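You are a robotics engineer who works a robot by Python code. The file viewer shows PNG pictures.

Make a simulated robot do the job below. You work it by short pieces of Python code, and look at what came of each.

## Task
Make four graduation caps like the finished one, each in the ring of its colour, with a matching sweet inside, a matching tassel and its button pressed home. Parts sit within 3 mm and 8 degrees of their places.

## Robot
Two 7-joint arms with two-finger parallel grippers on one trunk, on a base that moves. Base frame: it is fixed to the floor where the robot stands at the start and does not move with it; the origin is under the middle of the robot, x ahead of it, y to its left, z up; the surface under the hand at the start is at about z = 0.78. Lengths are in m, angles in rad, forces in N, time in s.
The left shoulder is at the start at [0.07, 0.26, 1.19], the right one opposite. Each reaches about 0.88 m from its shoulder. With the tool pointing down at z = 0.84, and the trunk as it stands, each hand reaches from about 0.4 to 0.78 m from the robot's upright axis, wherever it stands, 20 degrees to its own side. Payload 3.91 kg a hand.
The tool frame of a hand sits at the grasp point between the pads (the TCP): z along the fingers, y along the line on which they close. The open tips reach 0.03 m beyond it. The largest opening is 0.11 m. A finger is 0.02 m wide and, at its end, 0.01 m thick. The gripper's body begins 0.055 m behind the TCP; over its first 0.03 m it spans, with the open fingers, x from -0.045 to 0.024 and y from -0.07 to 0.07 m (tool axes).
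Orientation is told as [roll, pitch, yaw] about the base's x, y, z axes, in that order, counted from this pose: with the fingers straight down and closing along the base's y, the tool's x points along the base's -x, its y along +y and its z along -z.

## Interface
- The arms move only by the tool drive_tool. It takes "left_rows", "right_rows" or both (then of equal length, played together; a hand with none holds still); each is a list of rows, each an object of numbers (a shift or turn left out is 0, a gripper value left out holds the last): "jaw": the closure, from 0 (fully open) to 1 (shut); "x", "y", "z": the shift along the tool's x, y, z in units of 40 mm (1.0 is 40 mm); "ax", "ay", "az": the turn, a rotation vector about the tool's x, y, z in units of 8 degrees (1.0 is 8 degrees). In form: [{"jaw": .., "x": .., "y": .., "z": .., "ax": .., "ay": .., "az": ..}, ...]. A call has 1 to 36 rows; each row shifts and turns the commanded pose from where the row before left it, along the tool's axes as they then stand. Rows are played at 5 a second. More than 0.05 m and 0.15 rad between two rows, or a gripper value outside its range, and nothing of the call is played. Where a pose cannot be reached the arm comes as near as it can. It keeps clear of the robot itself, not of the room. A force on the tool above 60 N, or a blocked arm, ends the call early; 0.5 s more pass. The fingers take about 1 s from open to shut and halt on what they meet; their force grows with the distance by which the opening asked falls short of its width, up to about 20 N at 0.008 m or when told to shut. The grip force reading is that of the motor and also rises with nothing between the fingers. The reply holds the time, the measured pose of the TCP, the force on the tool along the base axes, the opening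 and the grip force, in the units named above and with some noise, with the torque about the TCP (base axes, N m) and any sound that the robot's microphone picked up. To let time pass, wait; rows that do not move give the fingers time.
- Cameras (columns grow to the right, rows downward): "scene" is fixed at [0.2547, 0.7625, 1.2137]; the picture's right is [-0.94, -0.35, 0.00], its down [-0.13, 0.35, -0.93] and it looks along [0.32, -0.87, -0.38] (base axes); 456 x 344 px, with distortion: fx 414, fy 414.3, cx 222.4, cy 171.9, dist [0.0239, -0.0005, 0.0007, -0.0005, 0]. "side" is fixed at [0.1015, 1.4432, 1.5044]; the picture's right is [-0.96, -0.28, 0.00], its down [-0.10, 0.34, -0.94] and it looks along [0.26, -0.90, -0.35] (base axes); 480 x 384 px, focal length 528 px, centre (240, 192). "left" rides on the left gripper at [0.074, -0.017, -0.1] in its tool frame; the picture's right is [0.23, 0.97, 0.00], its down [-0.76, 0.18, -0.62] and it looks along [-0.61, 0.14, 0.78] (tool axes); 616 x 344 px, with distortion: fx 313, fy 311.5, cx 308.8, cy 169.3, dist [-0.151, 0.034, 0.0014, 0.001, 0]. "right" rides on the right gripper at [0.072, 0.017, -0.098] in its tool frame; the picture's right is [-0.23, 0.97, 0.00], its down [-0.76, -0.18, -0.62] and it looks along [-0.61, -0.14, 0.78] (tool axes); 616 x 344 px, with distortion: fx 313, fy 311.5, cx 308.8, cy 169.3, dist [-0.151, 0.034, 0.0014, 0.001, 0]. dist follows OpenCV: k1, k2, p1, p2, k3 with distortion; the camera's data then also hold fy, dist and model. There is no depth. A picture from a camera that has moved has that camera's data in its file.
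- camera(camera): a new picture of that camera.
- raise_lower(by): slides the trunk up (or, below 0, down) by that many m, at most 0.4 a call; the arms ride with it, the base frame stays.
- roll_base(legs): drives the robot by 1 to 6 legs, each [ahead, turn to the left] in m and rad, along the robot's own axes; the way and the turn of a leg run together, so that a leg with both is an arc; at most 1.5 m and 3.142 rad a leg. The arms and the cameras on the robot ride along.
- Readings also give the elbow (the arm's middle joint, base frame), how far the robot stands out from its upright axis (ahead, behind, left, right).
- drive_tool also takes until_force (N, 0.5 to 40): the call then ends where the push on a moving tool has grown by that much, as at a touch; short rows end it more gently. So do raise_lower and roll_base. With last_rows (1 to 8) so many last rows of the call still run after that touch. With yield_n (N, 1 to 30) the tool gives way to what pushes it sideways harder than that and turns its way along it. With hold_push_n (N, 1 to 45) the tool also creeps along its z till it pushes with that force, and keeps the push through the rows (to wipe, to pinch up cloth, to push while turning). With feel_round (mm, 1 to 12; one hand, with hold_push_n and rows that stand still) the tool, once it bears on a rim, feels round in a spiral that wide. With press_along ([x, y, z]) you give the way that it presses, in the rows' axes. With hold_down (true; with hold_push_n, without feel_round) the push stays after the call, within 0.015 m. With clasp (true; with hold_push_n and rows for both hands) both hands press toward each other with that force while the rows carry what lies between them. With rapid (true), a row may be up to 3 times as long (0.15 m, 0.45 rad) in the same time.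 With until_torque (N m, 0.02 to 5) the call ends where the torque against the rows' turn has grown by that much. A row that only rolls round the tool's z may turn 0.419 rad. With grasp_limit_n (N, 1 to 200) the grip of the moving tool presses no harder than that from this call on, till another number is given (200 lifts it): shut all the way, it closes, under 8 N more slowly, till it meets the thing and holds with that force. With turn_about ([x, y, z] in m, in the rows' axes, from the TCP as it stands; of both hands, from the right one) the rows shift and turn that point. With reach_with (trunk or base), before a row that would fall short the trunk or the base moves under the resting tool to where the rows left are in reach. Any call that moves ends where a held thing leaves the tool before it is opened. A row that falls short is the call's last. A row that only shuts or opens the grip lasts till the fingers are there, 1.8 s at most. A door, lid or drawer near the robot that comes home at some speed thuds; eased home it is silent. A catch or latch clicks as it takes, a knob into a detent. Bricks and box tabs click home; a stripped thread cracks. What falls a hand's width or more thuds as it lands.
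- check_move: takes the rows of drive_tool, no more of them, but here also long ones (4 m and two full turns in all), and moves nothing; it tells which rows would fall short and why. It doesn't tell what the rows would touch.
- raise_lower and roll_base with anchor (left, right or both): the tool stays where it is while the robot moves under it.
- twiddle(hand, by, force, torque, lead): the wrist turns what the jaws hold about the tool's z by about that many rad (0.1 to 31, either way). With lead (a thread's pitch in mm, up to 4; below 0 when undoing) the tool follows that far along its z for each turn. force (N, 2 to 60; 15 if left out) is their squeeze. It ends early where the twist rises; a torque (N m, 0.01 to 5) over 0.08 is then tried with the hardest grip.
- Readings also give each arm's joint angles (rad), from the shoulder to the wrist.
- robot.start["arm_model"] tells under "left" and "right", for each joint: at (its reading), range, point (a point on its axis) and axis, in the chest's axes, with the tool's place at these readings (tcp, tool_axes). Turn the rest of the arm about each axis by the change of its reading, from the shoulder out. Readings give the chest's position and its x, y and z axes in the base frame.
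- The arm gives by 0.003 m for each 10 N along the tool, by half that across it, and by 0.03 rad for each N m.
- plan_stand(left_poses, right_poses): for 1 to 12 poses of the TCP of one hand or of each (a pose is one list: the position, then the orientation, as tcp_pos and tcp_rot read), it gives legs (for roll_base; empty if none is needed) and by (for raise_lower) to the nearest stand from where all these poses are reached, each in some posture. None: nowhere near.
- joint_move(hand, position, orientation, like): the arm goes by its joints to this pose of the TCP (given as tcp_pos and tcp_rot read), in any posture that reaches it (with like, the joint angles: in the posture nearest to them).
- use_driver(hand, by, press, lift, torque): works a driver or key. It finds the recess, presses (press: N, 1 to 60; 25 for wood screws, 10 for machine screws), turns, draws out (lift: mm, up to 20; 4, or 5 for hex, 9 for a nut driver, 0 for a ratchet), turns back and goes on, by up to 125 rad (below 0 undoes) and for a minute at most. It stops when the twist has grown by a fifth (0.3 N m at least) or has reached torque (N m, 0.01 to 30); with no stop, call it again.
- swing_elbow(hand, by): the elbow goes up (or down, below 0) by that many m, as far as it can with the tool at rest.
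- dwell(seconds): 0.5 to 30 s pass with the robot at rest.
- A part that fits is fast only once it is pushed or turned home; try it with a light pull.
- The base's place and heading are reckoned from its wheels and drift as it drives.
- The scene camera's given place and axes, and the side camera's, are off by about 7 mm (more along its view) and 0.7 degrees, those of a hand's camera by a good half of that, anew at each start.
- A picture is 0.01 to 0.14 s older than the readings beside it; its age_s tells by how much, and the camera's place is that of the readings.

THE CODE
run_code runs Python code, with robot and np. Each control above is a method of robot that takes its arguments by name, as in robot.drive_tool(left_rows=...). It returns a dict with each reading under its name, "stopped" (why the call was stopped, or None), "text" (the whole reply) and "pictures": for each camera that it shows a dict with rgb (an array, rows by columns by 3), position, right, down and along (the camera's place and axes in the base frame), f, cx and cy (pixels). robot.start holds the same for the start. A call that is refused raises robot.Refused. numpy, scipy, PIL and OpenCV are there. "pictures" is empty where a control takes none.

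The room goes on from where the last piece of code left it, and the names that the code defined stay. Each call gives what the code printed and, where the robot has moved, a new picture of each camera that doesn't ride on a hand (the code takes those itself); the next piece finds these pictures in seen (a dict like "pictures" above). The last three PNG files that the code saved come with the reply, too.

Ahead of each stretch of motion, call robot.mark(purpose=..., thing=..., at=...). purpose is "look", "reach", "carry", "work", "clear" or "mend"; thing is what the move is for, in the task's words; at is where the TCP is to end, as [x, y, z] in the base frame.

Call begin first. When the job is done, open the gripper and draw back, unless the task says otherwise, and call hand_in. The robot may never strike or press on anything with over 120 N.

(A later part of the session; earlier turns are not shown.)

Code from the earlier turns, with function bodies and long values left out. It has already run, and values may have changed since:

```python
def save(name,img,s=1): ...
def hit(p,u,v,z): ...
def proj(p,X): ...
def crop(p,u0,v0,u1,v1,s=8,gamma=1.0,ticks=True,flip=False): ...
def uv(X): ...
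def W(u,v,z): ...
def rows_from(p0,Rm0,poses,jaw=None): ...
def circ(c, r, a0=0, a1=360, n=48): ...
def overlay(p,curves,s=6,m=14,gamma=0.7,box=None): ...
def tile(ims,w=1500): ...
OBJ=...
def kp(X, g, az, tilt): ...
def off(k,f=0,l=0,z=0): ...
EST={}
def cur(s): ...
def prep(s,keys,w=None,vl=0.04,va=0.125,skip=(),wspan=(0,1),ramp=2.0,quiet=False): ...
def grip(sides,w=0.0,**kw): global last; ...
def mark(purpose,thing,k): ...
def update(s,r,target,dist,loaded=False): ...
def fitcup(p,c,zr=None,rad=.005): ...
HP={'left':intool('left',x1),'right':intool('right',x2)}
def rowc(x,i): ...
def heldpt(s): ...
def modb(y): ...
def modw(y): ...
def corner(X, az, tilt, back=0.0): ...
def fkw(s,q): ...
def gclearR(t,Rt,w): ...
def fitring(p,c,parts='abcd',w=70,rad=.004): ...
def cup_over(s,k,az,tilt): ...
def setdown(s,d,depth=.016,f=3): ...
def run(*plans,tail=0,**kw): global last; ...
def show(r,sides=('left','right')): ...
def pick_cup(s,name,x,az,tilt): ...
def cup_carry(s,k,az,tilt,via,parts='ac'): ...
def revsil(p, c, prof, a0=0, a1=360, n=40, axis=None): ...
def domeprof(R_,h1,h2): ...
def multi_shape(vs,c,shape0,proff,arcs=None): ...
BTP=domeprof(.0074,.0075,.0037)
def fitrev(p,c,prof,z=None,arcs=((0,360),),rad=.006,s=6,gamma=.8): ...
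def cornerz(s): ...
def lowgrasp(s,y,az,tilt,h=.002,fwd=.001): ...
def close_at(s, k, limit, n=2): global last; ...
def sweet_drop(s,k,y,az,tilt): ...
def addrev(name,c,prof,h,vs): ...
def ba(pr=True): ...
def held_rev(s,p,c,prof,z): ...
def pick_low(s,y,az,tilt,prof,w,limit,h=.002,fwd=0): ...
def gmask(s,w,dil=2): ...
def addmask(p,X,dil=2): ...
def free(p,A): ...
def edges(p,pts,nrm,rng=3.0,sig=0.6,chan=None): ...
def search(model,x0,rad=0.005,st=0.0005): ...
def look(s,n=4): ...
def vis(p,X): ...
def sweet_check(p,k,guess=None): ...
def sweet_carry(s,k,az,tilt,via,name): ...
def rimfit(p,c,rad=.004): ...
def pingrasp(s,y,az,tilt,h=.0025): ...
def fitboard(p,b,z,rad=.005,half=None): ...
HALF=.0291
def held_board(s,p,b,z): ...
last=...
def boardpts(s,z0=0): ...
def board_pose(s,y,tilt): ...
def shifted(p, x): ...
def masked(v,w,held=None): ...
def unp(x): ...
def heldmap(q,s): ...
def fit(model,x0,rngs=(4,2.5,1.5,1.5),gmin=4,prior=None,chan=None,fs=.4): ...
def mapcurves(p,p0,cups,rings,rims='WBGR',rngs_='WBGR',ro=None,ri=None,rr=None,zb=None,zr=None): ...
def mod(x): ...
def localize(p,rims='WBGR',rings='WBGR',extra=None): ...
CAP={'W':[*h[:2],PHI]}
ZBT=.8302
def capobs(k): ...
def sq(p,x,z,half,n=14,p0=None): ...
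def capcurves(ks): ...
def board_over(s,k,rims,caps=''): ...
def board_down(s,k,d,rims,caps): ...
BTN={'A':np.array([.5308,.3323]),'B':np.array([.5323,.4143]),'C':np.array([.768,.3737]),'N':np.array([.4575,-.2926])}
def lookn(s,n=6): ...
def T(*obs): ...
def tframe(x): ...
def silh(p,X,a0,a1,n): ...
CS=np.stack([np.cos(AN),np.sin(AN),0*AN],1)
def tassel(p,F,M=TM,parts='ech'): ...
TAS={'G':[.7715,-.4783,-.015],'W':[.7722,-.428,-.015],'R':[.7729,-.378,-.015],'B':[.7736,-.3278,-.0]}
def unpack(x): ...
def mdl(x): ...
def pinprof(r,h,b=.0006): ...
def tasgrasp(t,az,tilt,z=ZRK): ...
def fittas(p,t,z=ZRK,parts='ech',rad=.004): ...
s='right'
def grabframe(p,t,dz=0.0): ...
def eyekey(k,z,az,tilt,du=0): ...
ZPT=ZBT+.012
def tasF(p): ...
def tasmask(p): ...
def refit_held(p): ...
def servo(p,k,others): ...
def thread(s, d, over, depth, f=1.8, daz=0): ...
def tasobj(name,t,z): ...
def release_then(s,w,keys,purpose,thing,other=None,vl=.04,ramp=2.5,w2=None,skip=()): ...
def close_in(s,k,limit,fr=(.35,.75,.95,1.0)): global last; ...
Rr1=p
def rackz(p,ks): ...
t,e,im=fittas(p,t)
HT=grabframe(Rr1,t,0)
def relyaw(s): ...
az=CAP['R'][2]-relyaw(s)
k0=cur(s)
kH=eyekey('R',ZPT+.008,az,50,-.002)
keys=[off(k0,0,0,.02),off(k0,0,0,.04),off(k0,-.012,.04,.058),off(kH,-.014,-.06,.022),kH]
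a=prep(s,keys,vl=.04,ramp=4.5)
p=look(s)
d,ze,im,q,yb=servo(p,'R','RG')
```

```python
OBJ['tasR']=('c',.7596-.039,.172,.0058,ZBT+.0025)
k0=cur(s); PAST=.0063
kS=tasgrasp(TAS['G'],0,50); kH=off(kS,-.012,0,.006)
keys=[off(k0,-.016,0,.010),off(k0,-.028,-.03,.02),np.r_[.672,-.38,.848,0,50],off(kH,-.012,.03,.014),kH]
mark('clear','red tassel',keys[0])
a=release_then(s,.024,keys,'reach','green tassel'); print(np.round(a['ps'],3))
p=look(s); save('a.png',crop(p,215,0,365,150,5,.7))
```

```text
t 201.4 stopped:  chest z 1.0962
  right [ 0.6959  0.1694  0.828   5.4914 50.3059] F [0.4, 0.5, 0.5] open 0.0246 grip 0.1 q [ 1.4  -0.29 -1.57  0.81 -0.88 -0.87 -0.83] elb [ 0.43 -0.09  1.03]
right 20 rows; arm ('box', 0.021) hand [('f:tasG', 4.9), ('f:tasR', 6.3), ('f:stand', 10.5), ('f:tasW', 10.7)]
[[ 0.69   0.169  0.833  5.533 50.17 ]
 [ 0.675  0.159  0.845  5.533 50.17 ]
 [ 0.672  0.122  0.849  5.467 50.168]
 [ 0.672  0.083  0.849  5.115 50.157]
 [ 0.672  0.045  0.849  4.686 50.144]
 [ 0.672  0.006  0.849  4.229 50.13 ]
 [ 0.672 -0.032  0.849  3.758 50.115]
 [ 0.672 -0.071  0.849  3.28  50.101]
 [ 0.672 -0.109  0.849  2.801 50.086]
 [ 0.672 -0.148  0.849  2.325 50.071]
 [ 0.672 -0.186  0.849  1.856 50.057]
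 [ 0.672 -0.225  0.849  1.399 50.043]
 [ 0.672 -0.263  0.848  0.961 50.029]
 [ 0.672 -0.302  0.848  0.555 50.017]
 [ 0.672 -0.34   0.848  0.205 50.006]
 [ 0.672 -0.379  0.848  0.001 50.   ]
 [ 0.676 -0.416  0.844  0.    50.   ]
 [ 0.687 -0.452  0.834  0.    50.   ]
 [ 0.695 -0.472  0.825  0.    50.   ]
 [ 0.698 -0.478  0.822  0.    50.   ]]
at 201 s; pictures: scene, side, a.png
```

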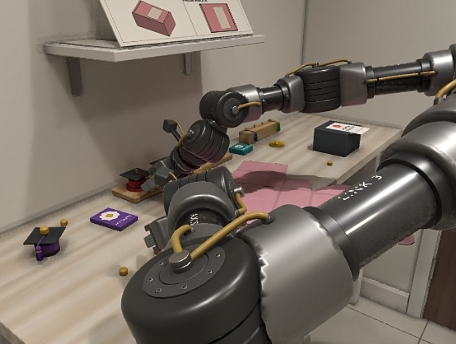

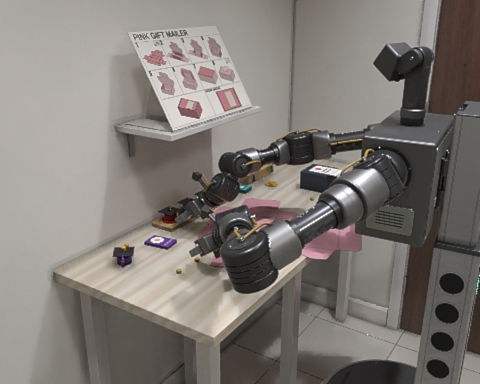

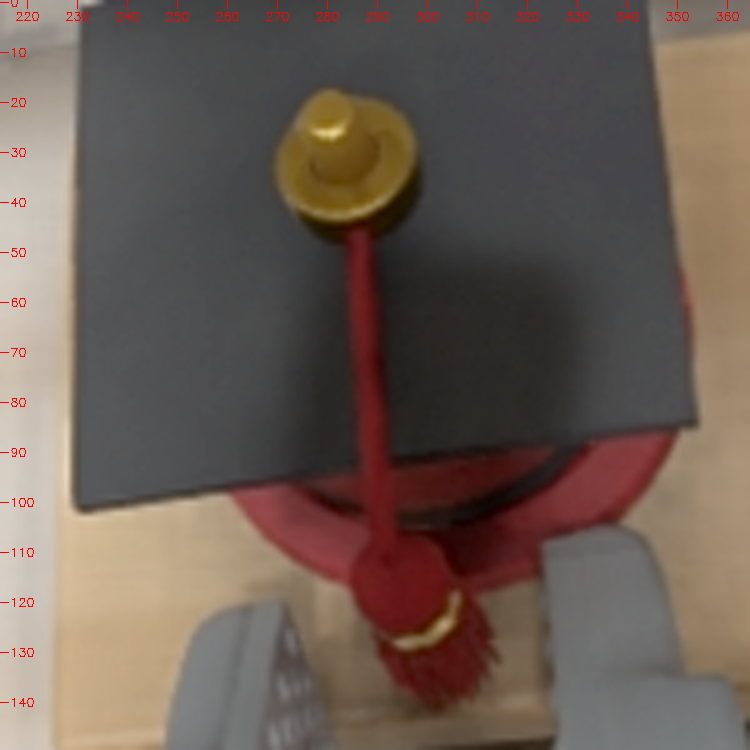

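```python
r=run(a); p=look(s); t,e,im=fittas(p,TAS['G']); print(t,e,tasgrasp(t,0,50)-cur(s))
update('left',last,cur('left'),.05)
pl=look('left'); y,e,im2=fitrev(pl,BTN['A'],BTP,rad=.004); print(y,e,cur('left'),BTP)
save('a.png',tile([im,im2])); save('b.png',pl['rgb'],2)
```

```text
t 205.9 stopped:  chest z 1.0899
  right [ 0.6967 -0.4779  0.8203 -0.0454 49.8476] F [-0.3, -0.6, -0.3] open 0.0246 grip 0.1 q [ 1.21  1.17 -1.39  1.54 -0.55 -0.4  -1.4 ] elb [ 0.28 -0.58  1.03]
   resid right [-1.4  0.2 -0.7] mrad [ 2.9  0.7 -1.4]
[ 0.7725 -0.4776 -0.0087] 0.2139050318002544 [ 0.0138  0.0004 -0.0056  0.0456  0.0491]
   resid left [-0.4 -0.6 -0.7] mrad [ 0.1 -2.6  1.9]
[0.5306 0.3319] 0.17954325249720351 [  0.5087   0.3356   0.8286 -11.8061  53.2243] [(0.0074, 0), (np.float64(0.0074), np.float64(0.0075)), (np.float64(0.0073460456683255996), np.float64(0.007945985716944695)), (np.float64(0.007184969448952785), np.float64(0.008385467957863964)), (np.float64(0.00691912019587207), np.float64(0.008812038082057381)), (np.float64(0.006552374589833754), np.float64(0.009219475736561943)), (np.float64(0.006090080607613058), np.float64(0.009601839562905275)), (np.float64(0.005538979536466149), np.float64(0.00995355383549094)), (np.float64(0.0049071076709818855), np.float64(0.010269489768233074)), (np.float64(0.004203679125810554), np.float64(0.010545040303806529)), (np.float64(0.0034389514731238877), np.float64(0.010776187294916877)), (np.float64(0.002624076164114765), np.float64(0.010959560097936034)), (np.float64(0.001770935915727928), np.float64(0.011092484724476392)), (np.float64(0.000891971433889392), np.float64(0.011173022834162799)), (np.float64(4.531193156845207e-19), np.float64(0.0112))]
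at 206 s; pictures: scene, side, a.png, b.png
```

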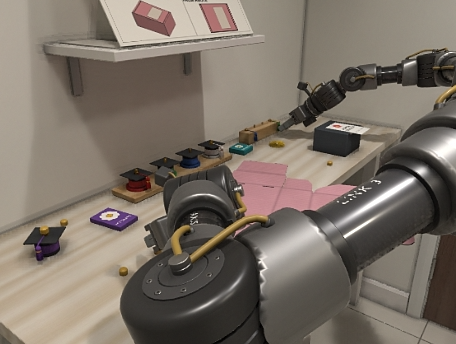

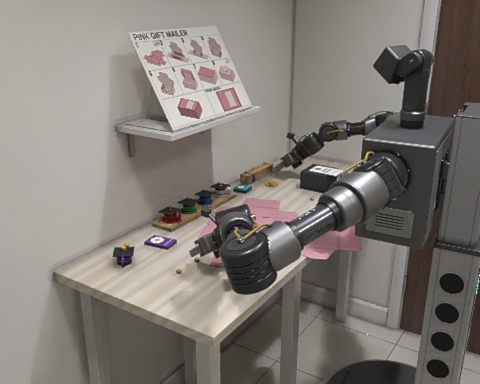

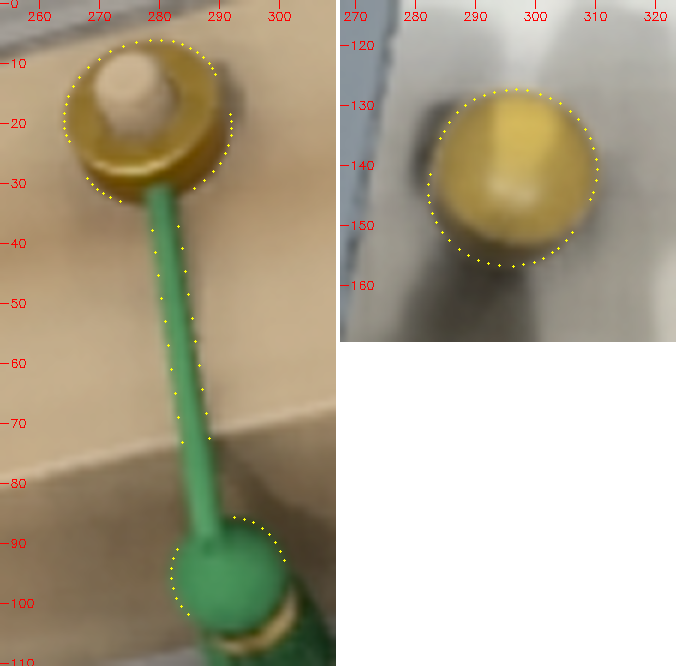

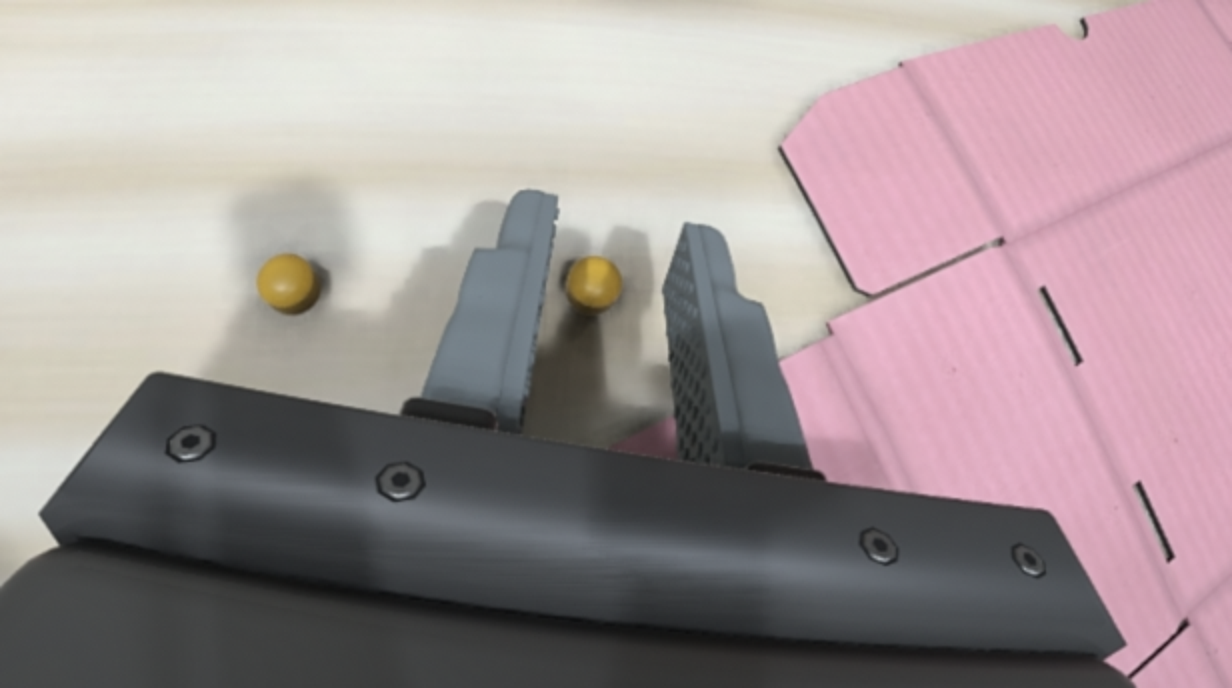

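```python
s='left'; mark('reach','gold button',lowgrasp(s,y,-12,53,h=.0015,fwd=0)); del OBJ['btnA']
im=pick_low(s,y,-12,53,BTP,.026,20,h=.0015,fwd=0)
p=look(s); La1=p; save('a.png',tile([im,crop(p,250,70,350,190,7,.8)]))
```

```text
left 5 rows; arm ('table', 0.042) hand [('f:table', 1.8), ('b:table', 24.6), ('f:btnB', 41.3), ('b:btnB', 62.1)]
t 207.4 stopped:  chest z 1.0899
  left [  0.5141   0.3353   0.8053 -11.7138  53.2852] F [-0.9, 0.6, 0.6] open 0.0271 grip 0.1 q [ 0.93  1.13 -1.26  2.21 -0.47 -0.81 -1.45] elb [0.19 0.6  0.98]
   resid left [ 0.6  0.7 -1.3] mrad [-1.2 -5.6  4.1]
corner z 0.7811508320848287
[0.5309 0.3317] 0.1804371341111724 [ 0.0001 -0.0004  0.0004 -0.0693 -0.0928]
t 208.2 stopped:  chest z 1.0899
  left [  0.5142   0.3354   0.8053 -11.7597  53.2851] F [-0.9, 0.1, 1.1] open 0.014 grip 19.8 q [ 0.93  1.13 -1.26  2.21 -0.47 -0.81 -1.45] elb [0.18 0.6  0.98]
[0.531  0.3322] 0.20370097619389532 [-0.0105 -0.0001  0.0311] ahead of corner mm 0.2
at 208 s; pictures: scene, side, a.png
```

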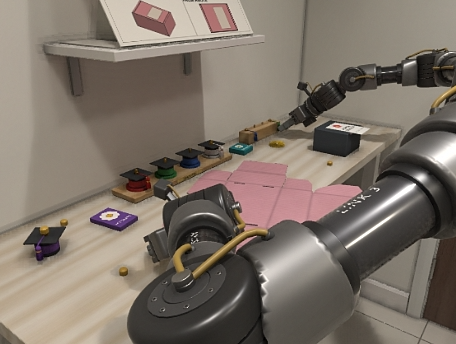

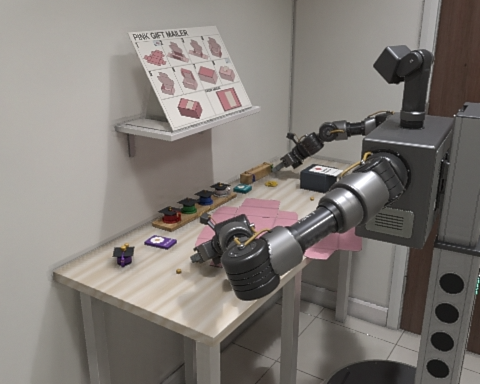

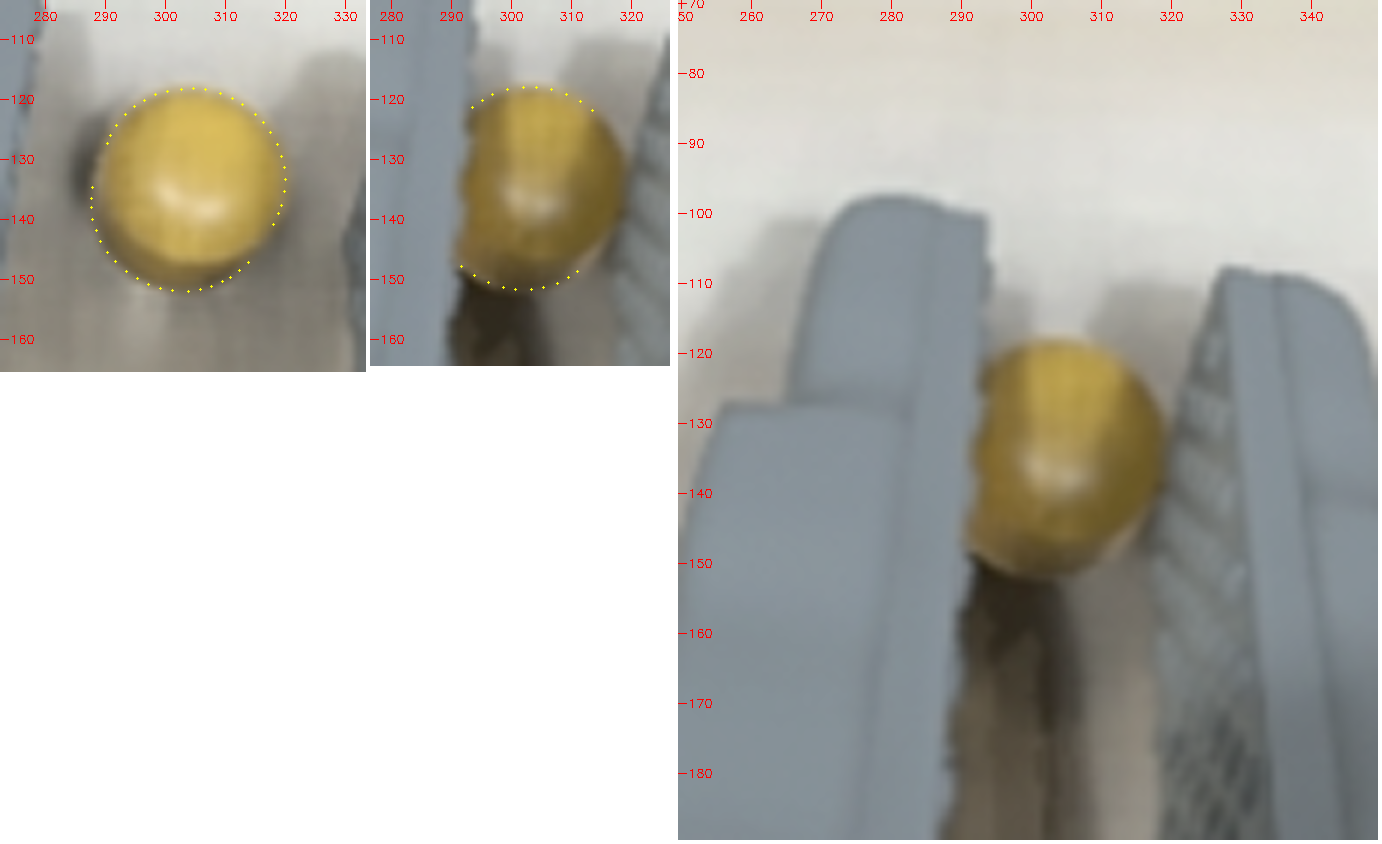

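```python
def btnkey(s,k,z,az,tilt): return kp((CAP[k][0],CAP[k][1],z),HP[s],az,tilt)
k0=cur(s); kH=btnkey(s,'R',ZPT+.007,-12,53)
mark('carry','gold button',btnkey(s,'R',ZBT+.005,-12,53))
a=prep(s,[off(k0,.008,-.003,.03),off(kH,-.05,.02,.016),kH],vl=.04,ramp=2.5); print(np.round(a['ps'],3))
r=run(a); p=look(s); La2=p
save('a.png',p['rgb'],2); save('b.png',crop(p,220,60,390,220,6,.7))
```

```text
left 11 rows; arm ('shelf', 0.043) hand [('f:table', 8.8), ('f:cpinR', 9.2), ('f:capR', 20.5), ('f:cupR', 23.2)]
[[  0.513   0.336   0.814 -11.931  53.093]
 [  0.519   0.332   0.835 -11.931  53.093]
 [  0.544   0.315   0.854 -11.94   53.08 ]
 [  0.572   0.294   0.865 -11.954  53.062]
 [  0.601   0.274   0.874 -11.967  53.044]
 [  0.63    0.253   0.882 -11.98   53.027]
 [  0.66    0.232   0.888 -11.991  53.012]
 [  0.69    0.212   0.892 -11.999  53.001]
 [  0.72    0.191   0.889 -12.     53.   ]
 [  0.737   0.18    0.881 -12.     53.   ]
 [  0.741   0.177   0.876 -12.     53.   ]]
t 210.9 stopped:  chest z 1.0909
  left [  0.7424   0.1766   0.8765 -11.7599  53.1133] F [1.8, 0.2, 0.0] open 0.014 grip 20.6 q [ 1.33  0.43 -1.31  1.4  -0.77 -0.69 -1.34] elb [0.39 0.42 1.01]
   resid left [1.3 0.2 0.1] mrad [ 0.5 -2.7  4.2]
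at 211 s; pictures: scene, side, a.png, b.png
```

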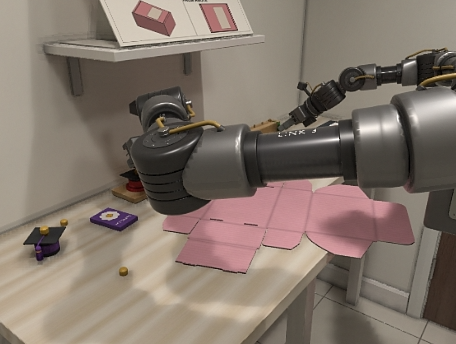

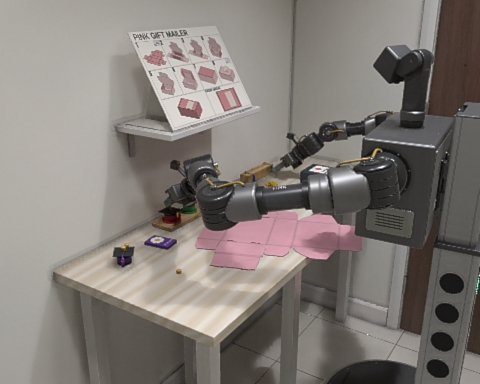

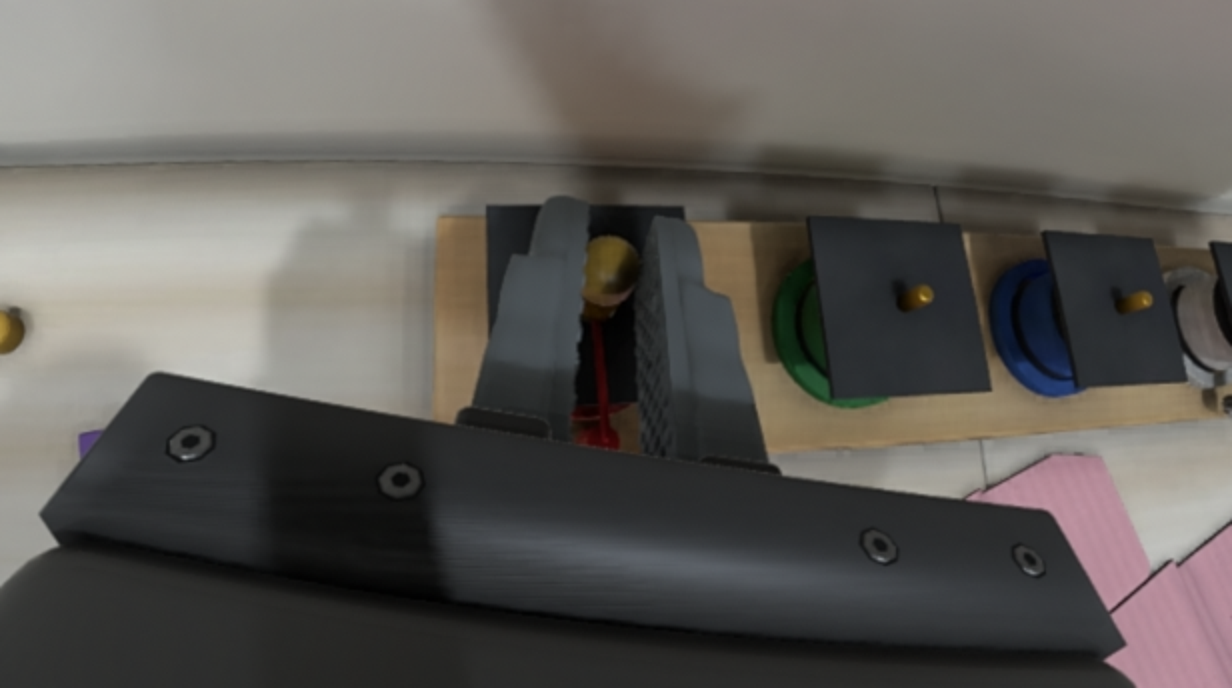

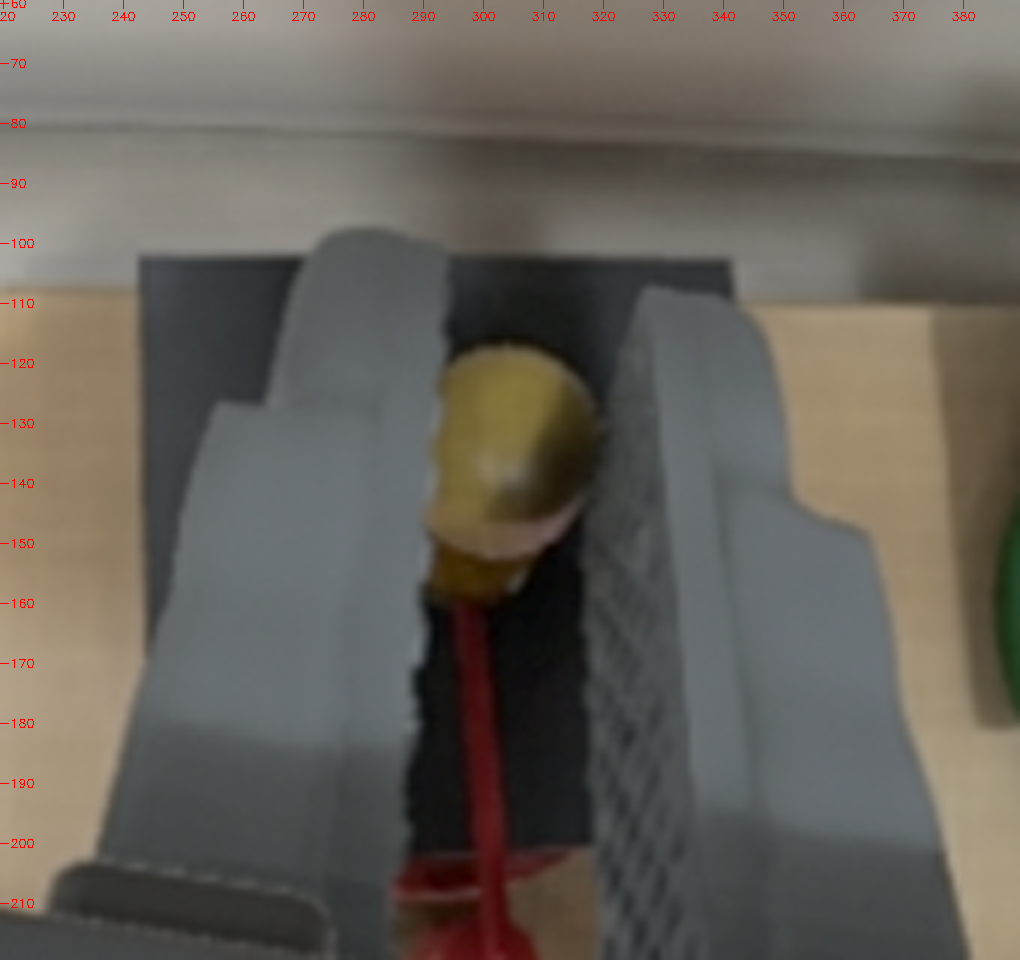

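```python
def bservo(s,p,k,others,refit=True):
    tp,tR=p['tool']; B=tp+tR@HP[s]
    pm=addmask(p,np.vstack([B+CS*.0076,B+CS*.0076+[0,0,.009]]),1)
    pm=addmask(pm,np.vstack([W(CAP[k][0],CAP[k][1],ZBT)+CS*.002,W(CAP[k][0]-.039,CAP[k][1],ZBT)+CS*.005]),1)
    q,cv=localize(pm,rims='',extra=capcurves(others)); yb,eb,cb=fitboard(q,CAP[k],ZBT,.0015)
    q2=dict(q); q2['mask']=p['mask']; E=heldmap(q,s)
    m=lambda y:[(q2,revsil(q2,(y[0],y[1],E[2]),BTP,a0,a1,14)) for a0,a1 in ((50,130),(230,310))]
    y,e=fit(m,E[:2],rngs=(1.5,1.2),gmin=2)
    print('board',np.round(yb,4),round(eb,2),'button',np.round(E,4),'refit shift mm',np.round(1000*(y-E[:2]),2),round(e,2))
    d=yb[:2]-(y if refit else E[:2]); print('d mm',np.round(1000*d,2),'over pin %.1f'%(1000*(E[2]-ZPT)))
    eye=circ((yb[0],yb[1],ZBT),.0065,120,240,16)[0]
    im=overlay(q,cb+[c[1][0] for c in m(y)]+[eye],6,8,.6)
    return d,E[2],im,q,yb
d,ze,im,q,yb=bservo(s,La2,'R','RGB'); save('a.png',im)
```

```text
loc [ 0.4  0.1 -1.2] [ 1.  -0.7  4. ] 0.23
board [0.7598 0.1735 0.6865] 0.08 button [0.7607 0.1735 0.8481] refit shift mm [-0.01 -0.81] 0.49
d mm [-0.87  0.85] over pin 5.9
at 211 s; pictures: a.png
```

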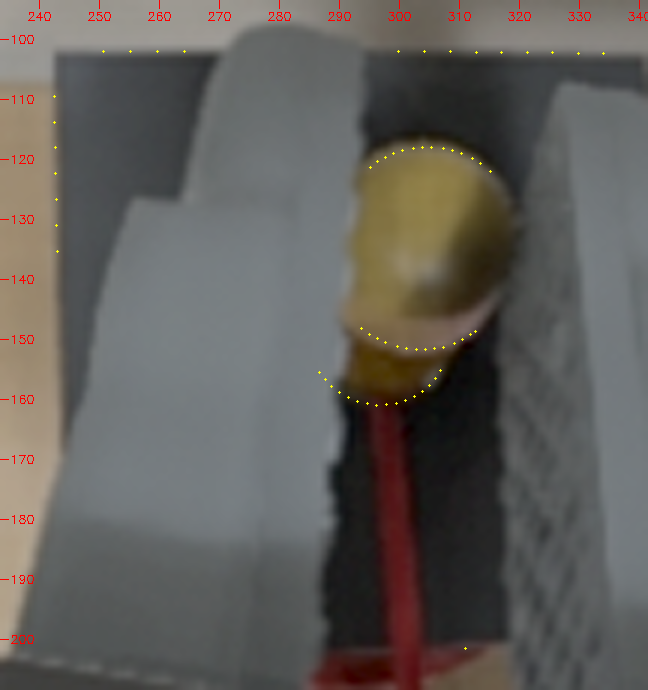

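```python
a_=np.radians(yb[2]); dd=np.array([np.cos(a_),np.sin(a_)]); ll=np.array([-dd[1],dd[0]])
for j in (1,-1): print(proj(q,W(*(yb[:2]+HALF*(dd+j*ll)),ZBT)))
g=La2['rgb'].astype(float).mean(2)
print(np.round(g[105,238:248]),np.round(g[105,336:346])); print(np.round(g[98:107,250]),np.round(g[98:107,335]))
A=uv(hit(q,242.6,101.9,ZBT)); B=uv(hit(q,341.2,102.7,ZBT)); print(A,B,(A+B)/2,np.linalg.norm(A-B))
```

```text
[[242.4586 102.155 ]]
[[341.5346 102.5274]]
[107. 107. 107. 106.  96.  54.  44.  47.  46.  44.] [27. 27. 27. 27. 27. 41. 74. 96. 96. 94.]
[107. 108. 109. 104.  79.  44.  35.  37.  37.] [80. 84. 86. 87. 75. 44. 27. 27. 27.]
[0.7887 0.2029 0.8302] [0.7891 0.145  0.8302] [0.7889 0.174  0.8302] 0.057897866092419425
at 211 s; pictures: none, as the robot has not moved
```

```python
d=np.array([-.0009,.0001]); kA=cur(s); zA=ze
r=thread(s,d,ze-ZPT,.0072,f=3); print(r['text'])
print('travel',np.round(1000*(cur(s)-kA)[:3],1))
p=look(s); La3=p; d,ze,im,q,yb=bservo(s,p,'R','RGB',False); save('a.png',im)
```

```text
t 212.9 stopped:  chest z 1.0909
  left [  0.7398   0.1766   0.8642 -11.714   53.1707] F [0.2, 0.3, 2.7] open 0.014 grip 19.8 q [ 1.31  0.43 -1.32  1.4  -0.73 -0.7  -1.36] elb [0.39 0.42 1.01]
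  >> ['heard: snap']
   resid left [-1.  -0.1  0.7] mrad [ 0.3 -2.6  2.3]
time: 212.9
left_tcp_pos: [0.7597, -0.0368, 0.8642]
left_tcp_rot: [-0.003, 0.928, 2.652]
left_wrist_force: [0.2, 0.3, 2.7]
left_torque: [-0.02, -0.06, 0.04]
left_opening: 0.014
left_gripper_force: 19.8
left_joint angles: [1.312, 0.429, -1.319, 1.405, -0.731, -0.695, -1.358]
left_elbow: [0.4896, 0.294, 1.0052]
right_tcp_pos: [0.5349, -0.6532, 0.8217]
right_tcp_rot: [-0.004, 0.87, 2.855]
right_wrist_force: [0.2, -0.1, 0.1]
right_torque: [-0.03, 0.02, -0.01]
right_opening: 0.0246
right_gripper_force: 0.0
right_joint angles: [1.211, 1.164, -1.389, 1.534, -0.55, -0.407, -1.396]
right_elbow: [0.1084, -0.6331, 1.032]
left joints allow a turn about the tool's z of: [2.443, -4.887]
trunk travel left (down, up): [-0.6, 0.34]
robot x, y, heading: [-0.0014, 0.0006, -0.21]
stands out: [0.785, 0.284, 0.468, 0.663]
chest position: [0.0002, -0.0004, 1.0909]
chest axes: [[0.978, -0.2087, 0.0002], [0.2087, 0.978, 0.0002], [-0.0002, -0.0002, 1.0]]
heard: snap
travel [ -1.2   0.1 -12.9]
   loc [ 0.5  0.3 -0.6] [ 0.1 -0.8  2.4] 0.28
board [0.7594 0.1734 0.5337] 0.09 button [0.7595 0.1737 0.8359] refit shift mm [-0.01 -0.83] 0.38
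d mm [-0.14 -0.23] over pin -6.3
at 213 s; pictures: scene, side, a.png
```

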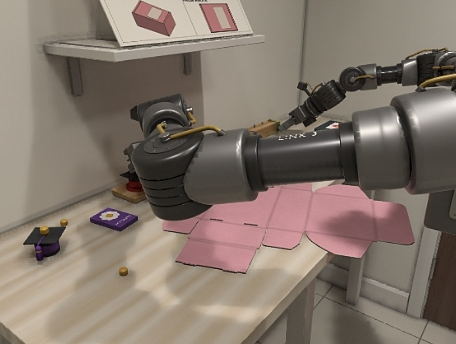

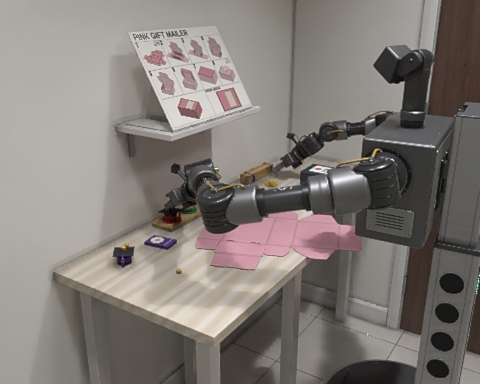

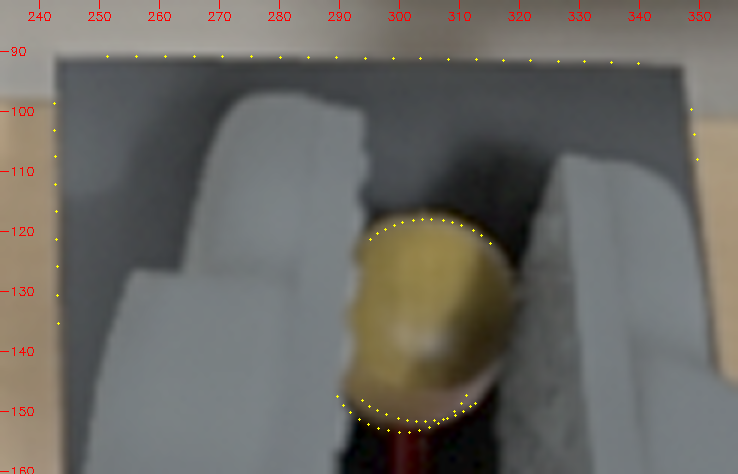

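```python
def press(s,dz=.003,f=14,n=4):
    k0=cur(s); ps=np.array([off(k0,.33*dz*(i+1)/n,0,-dz*(i+1)/n) for i in range(n)]+[off(k0,.33*dz,0,-dz)]*2)
    mark('work','gold button',ps[-1]); return run(dict(s=s,ps=ps,jw=None),until_force=f)
kSeat=cur(s); r=press(s); print([l for l in r['text'].split('\n') if 'heard' in l or 'mean' in l or 'left_wrist' in l or 'left_torque' in l or 'stop' in l])
p=look(s); La4=p; d,ze,im,q,yb=bservo(s,p,'R','RGB',False); save('a.png',im)
```

```text
t 214.3 stopped:  chest z 1.0902
  left [  0.7402   0.1767   0.8627 -11.7482  53.5143] F [1.1, 0.4, 8.1] open 0.014 grip 19.7 q [ 1.31  0.43 -1.32  1.41 -0.72 -0.7  -1.36] elb [0.39 0.42 1.01]
   resid left [-1.6 -0.1  2.2] mrad [-3.4 -7.4  1.5]
['left_wrist_force: [1.1, 0.4, 8.1]', 'left_mean force: [0.92, 0.42, 7.34]', 'left_torque: [-0.03, -0.12, 0.01]', 'right_mean force: [0.55, -0.18, -0.32]']
   loc [-0.   0.1  1.1] [-3.2 -0.2  0. ] 0.32
board [0.7592 0.173  0.3848] 0.09 button [0.76   0.1732 0.8346] refit shift mm [-0.01 -0.8 ] 0.41
d mm [-0.84 -0.18] over pin -7.6
at 214 s; pictures: scene, side, a.png
```

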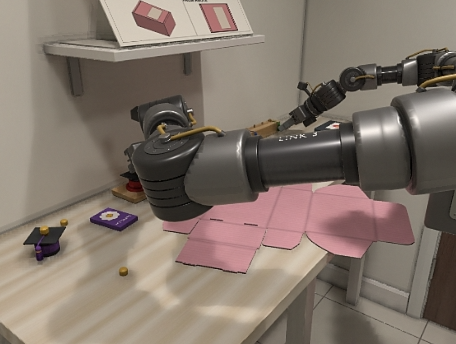

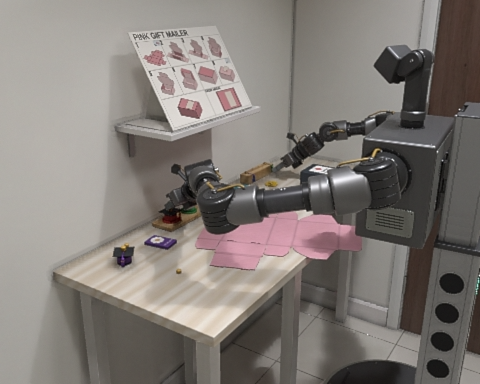

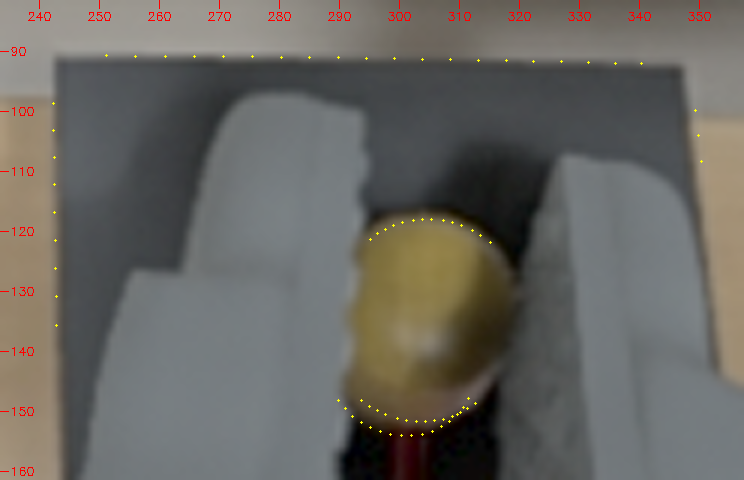

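```python
kP=cur(s); kU=off(kSeat,-.0003,0,.0036)
mark('work','gold button',kU)
r=run(dict(s=s,ps=np.array([kP+(kU-kP)*f for f in (.4,.8,1,1,1)]),jw=None)); print([l for l in r['text'].split('\n') if 'heard' in l or 'left_mean' in l])
p=look(s); La5=p
def boardin(s,p,k):
    # board pose in the camera's own frame of the moment: half-size at a fixed height shows whether it rides with the hand
    return None
save('a.png',tile([crop(x,225,80,500,215,3,.6) for x in (La3,La4,La5)],900))
for x in (La3,La4,La5):
    g=x['rgb'].astype(float).mean(2); print(np.round(g[87:96,260]),np.round(g[100,239:247]),np.round(g[97,344:352]))
```

```text
t 215.4 stopped:  chest z 1.0911
  left [  0.739    0.1762   0.8661 -11.8747  52.9987] F [-0.9, -0.6, 0.6] open 0.014 grip 19.9 q [ 1.32  0.43 -1.31  1.41 -0.75 -0.7  -1.35] elb [0.39 0.42 1.01]
   resid left [-0.6  0.1 -0.4] mrad [1.8 0.8 1.2]
['left_mean force: [-0.1, 0.06, -0.15]']
[114. 117. 120. 116.  70.  38.  37.  39.  39.] [89. 91. 92. 88. 62. 49. 49. 50.] [31. 31. 30. 34. 65. 96. 97. 94.]
[110. 113. 115. 112.  68.  37.  36.  37.  38.] [87. 88. 90. 86. 53. 45. 48. 49.] [30. 30. 28. 34. 64. 92. 94. 90.]
[116. 118. 123. 119.  72.  40.  39.  40.  40.] [92. 94. 95. 90. 55. 48. 52. 52.] [ 32.  31.  30.  34.  65.  98. 100.  96.]
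at 215 s; pictures: scene, side, a.png
```

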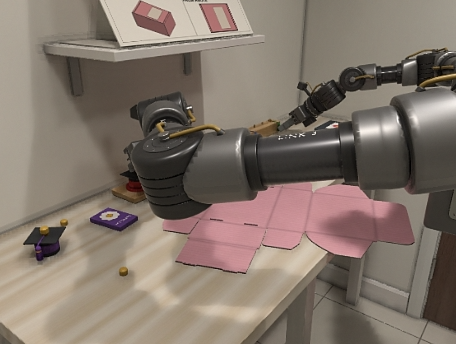

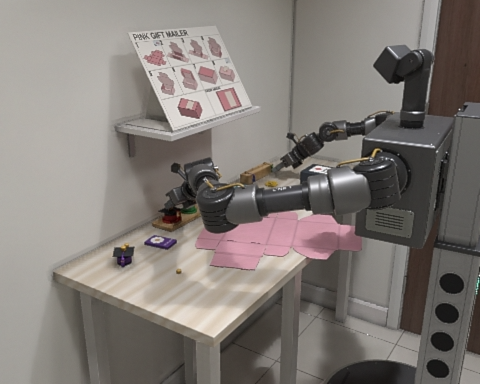

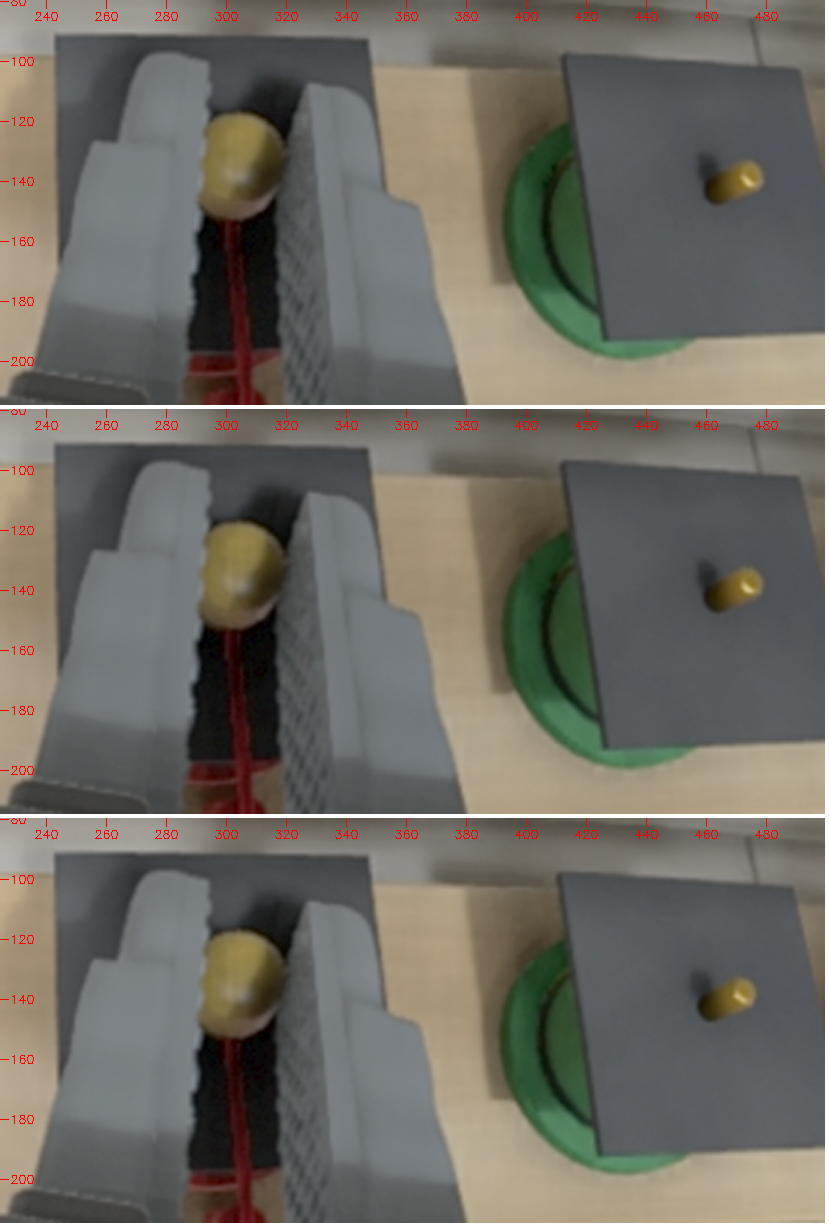

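```python
kU=cur(s); kD=off(kSeat,-.0002,0,0)
r=run(dict(s=s,ps=np.array([kU+(kD-kU)*f for f in (.4,.8,1,1,1)]),jw=None)); print([l for l in r['text'].split('\n') if 'heard' in l or 'left_mean' in l])
mark('clear','gold button',kD); grip([s],w=.027)
p=look(s); La6=p; q,cv=localize(p,rims='',extra=capcurves('RGB')); print(fitboard(q,CAP['R'],ZBT,.0015)[:2])
im0=crop(p,225,80,500,215,5,.6)
s='right'; update(s,last,cur(s),.05); p=look(s); t,e,im=fittas(p,TAS['G']); print(t,e,tasgrasp(t,0,50)-cur(s))
save('a.png',tile([im0,im]))
```

```text
t 216.5 stopped:  chest z 1.0911
  left [  0.7397   0.177    0.864  -11.7943  53.2851] F [0.2, -0.4, 2.6] open 0.014 grip 20.0 q [ 1.31  0.43 -1.32  1.41 -0.73 -0.69 -1.36] elb [0.39 0.42 1.  ]
   resid left [-0.5  0.1  0.3] mrad [-1.  -2.5 -0.2]
['left_mean force: [0.01, -0.31, 2.01]']
t 217.4 stopped:  chest z 1.0911
  left [  0.7403   0.1762   0.8626 -11.8962  52.9436] F [0.0, -0.1, 0.2] open 0.0279 grip 0.1 q [ 1.31  0.43 -1.31  1.4  -0.74 -0.68 -1.35] elb [0.39 0.42 1.01]
   loc [ 0.4  1.  -0.9] [-0.5  0.1  2.4] 0.33
(array([0.7594, 0.1735, 0.3812]), 0.10759225112227531)
   resid right [0.3 0.2 0.6] mrad [ 2.1 -1.  -1.8]
[ 0.7726 -0.4778 -0.0097] 0.24209963941389306 [ 0.0138  0.0002 -0.0058  0.085   0.0405]
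at 217 s; pictures: scene, side, a.png
```

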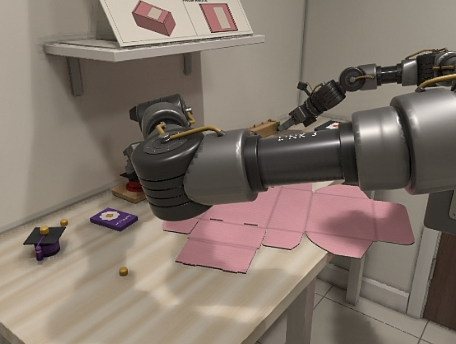

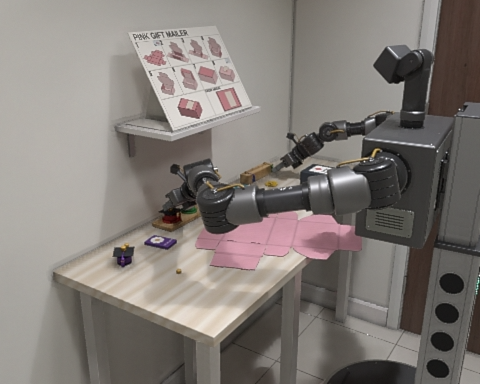

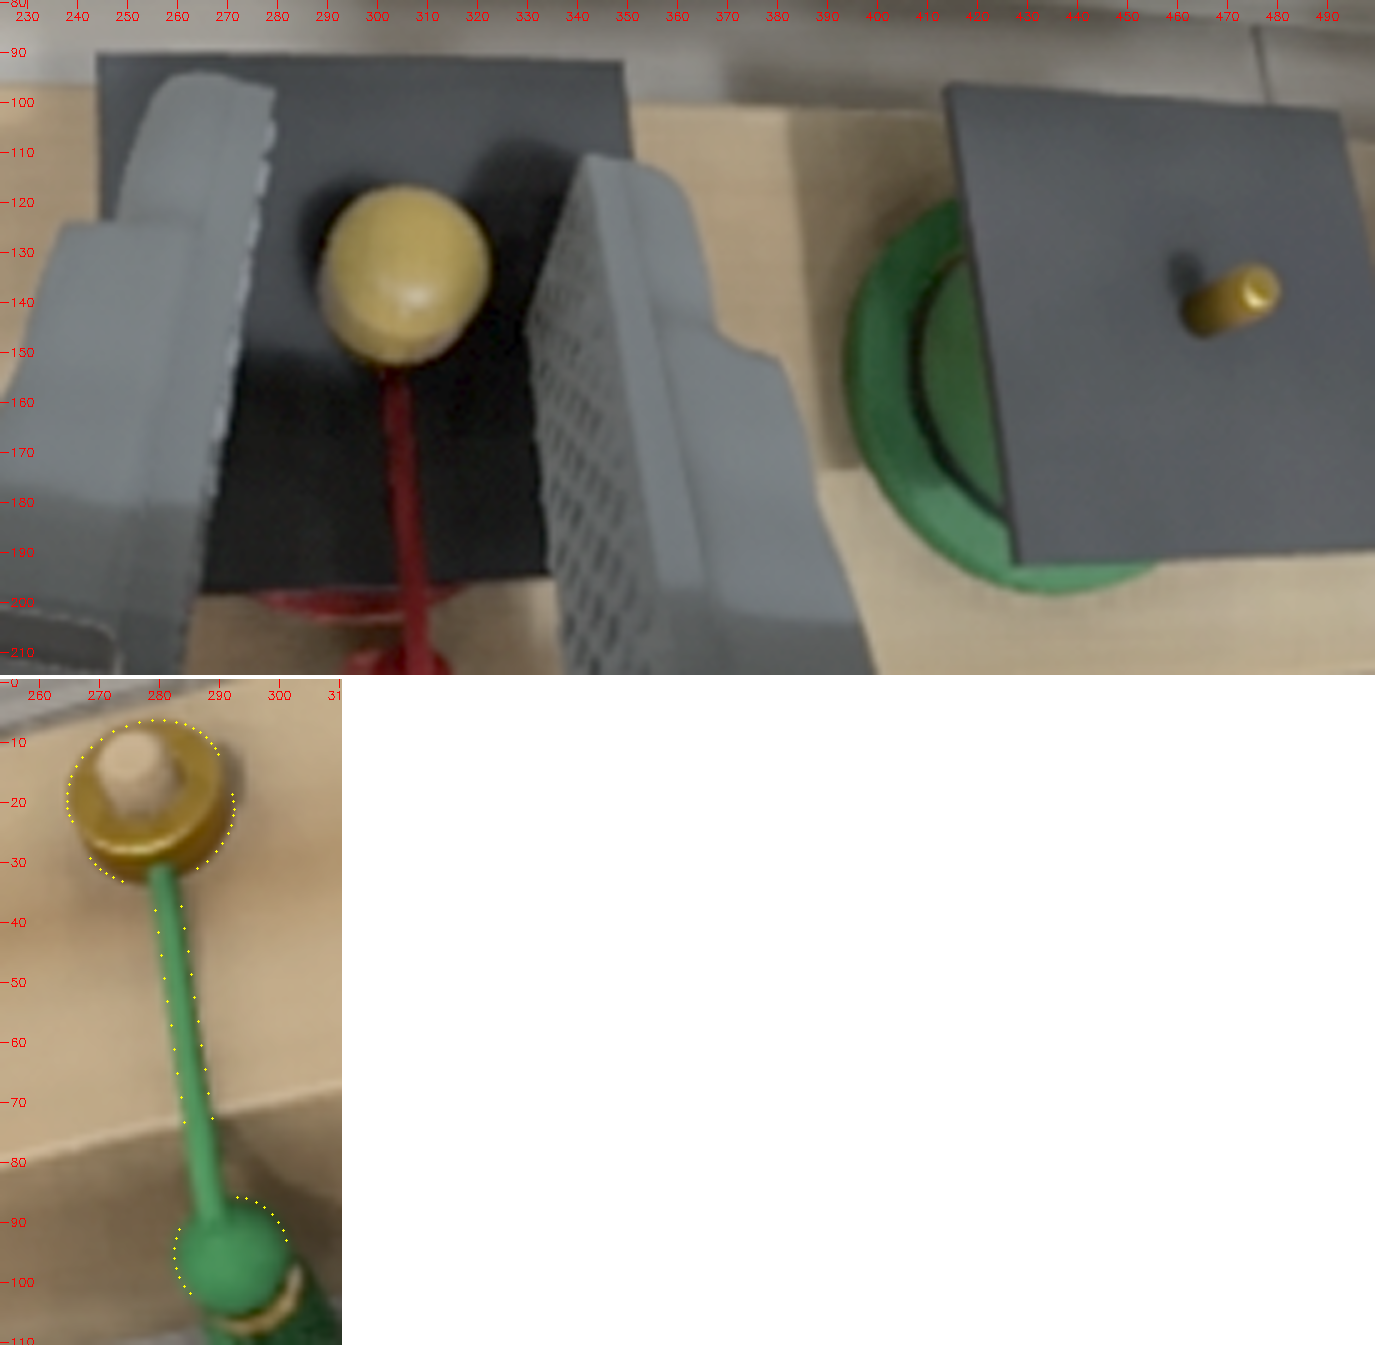

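```python
OBJ['btnR']=('c',.7594,.1735,.0075,ZBT+.0162); CAP['R']=[.7595,.1734,.5]
kS=tasgrasp(t-[.0004,0,0],0,50); mark('reach','green tassel',kS)
close_in(s,kS,20)
p=look(s); Rg1=p; rackz(p,'GB')
t,e,im=fittas(p,t); print(t,e); save('a.png',tile([crop(p,230,0,380,200,5,.7),im]))
```

```text
t 219.0 stopped:  chest z 1.0911
  right [ 0.7109 -0.4777  0.8142 -0.1731 49.9624] F [0.0, 1.1, 0.2] open 0.0105 grip 20.3 q [ 1.21  1.13 -1.39  1.47 -0.54 -0.39 -1.42] elb [ 0.29 -0.57  1.03]
   resid right [ 0.1 -0.2 -0.3] mrad [ 2.4 -0.2 -3.3]
[[0.0015, 0.0008, -0.005], [0.0009, 0.0016, 0.0132]]
[ 0.773  -0.4775 -0.0203] 0.17082229918470693
at 219 s; pictures: scene, side, a.png
```

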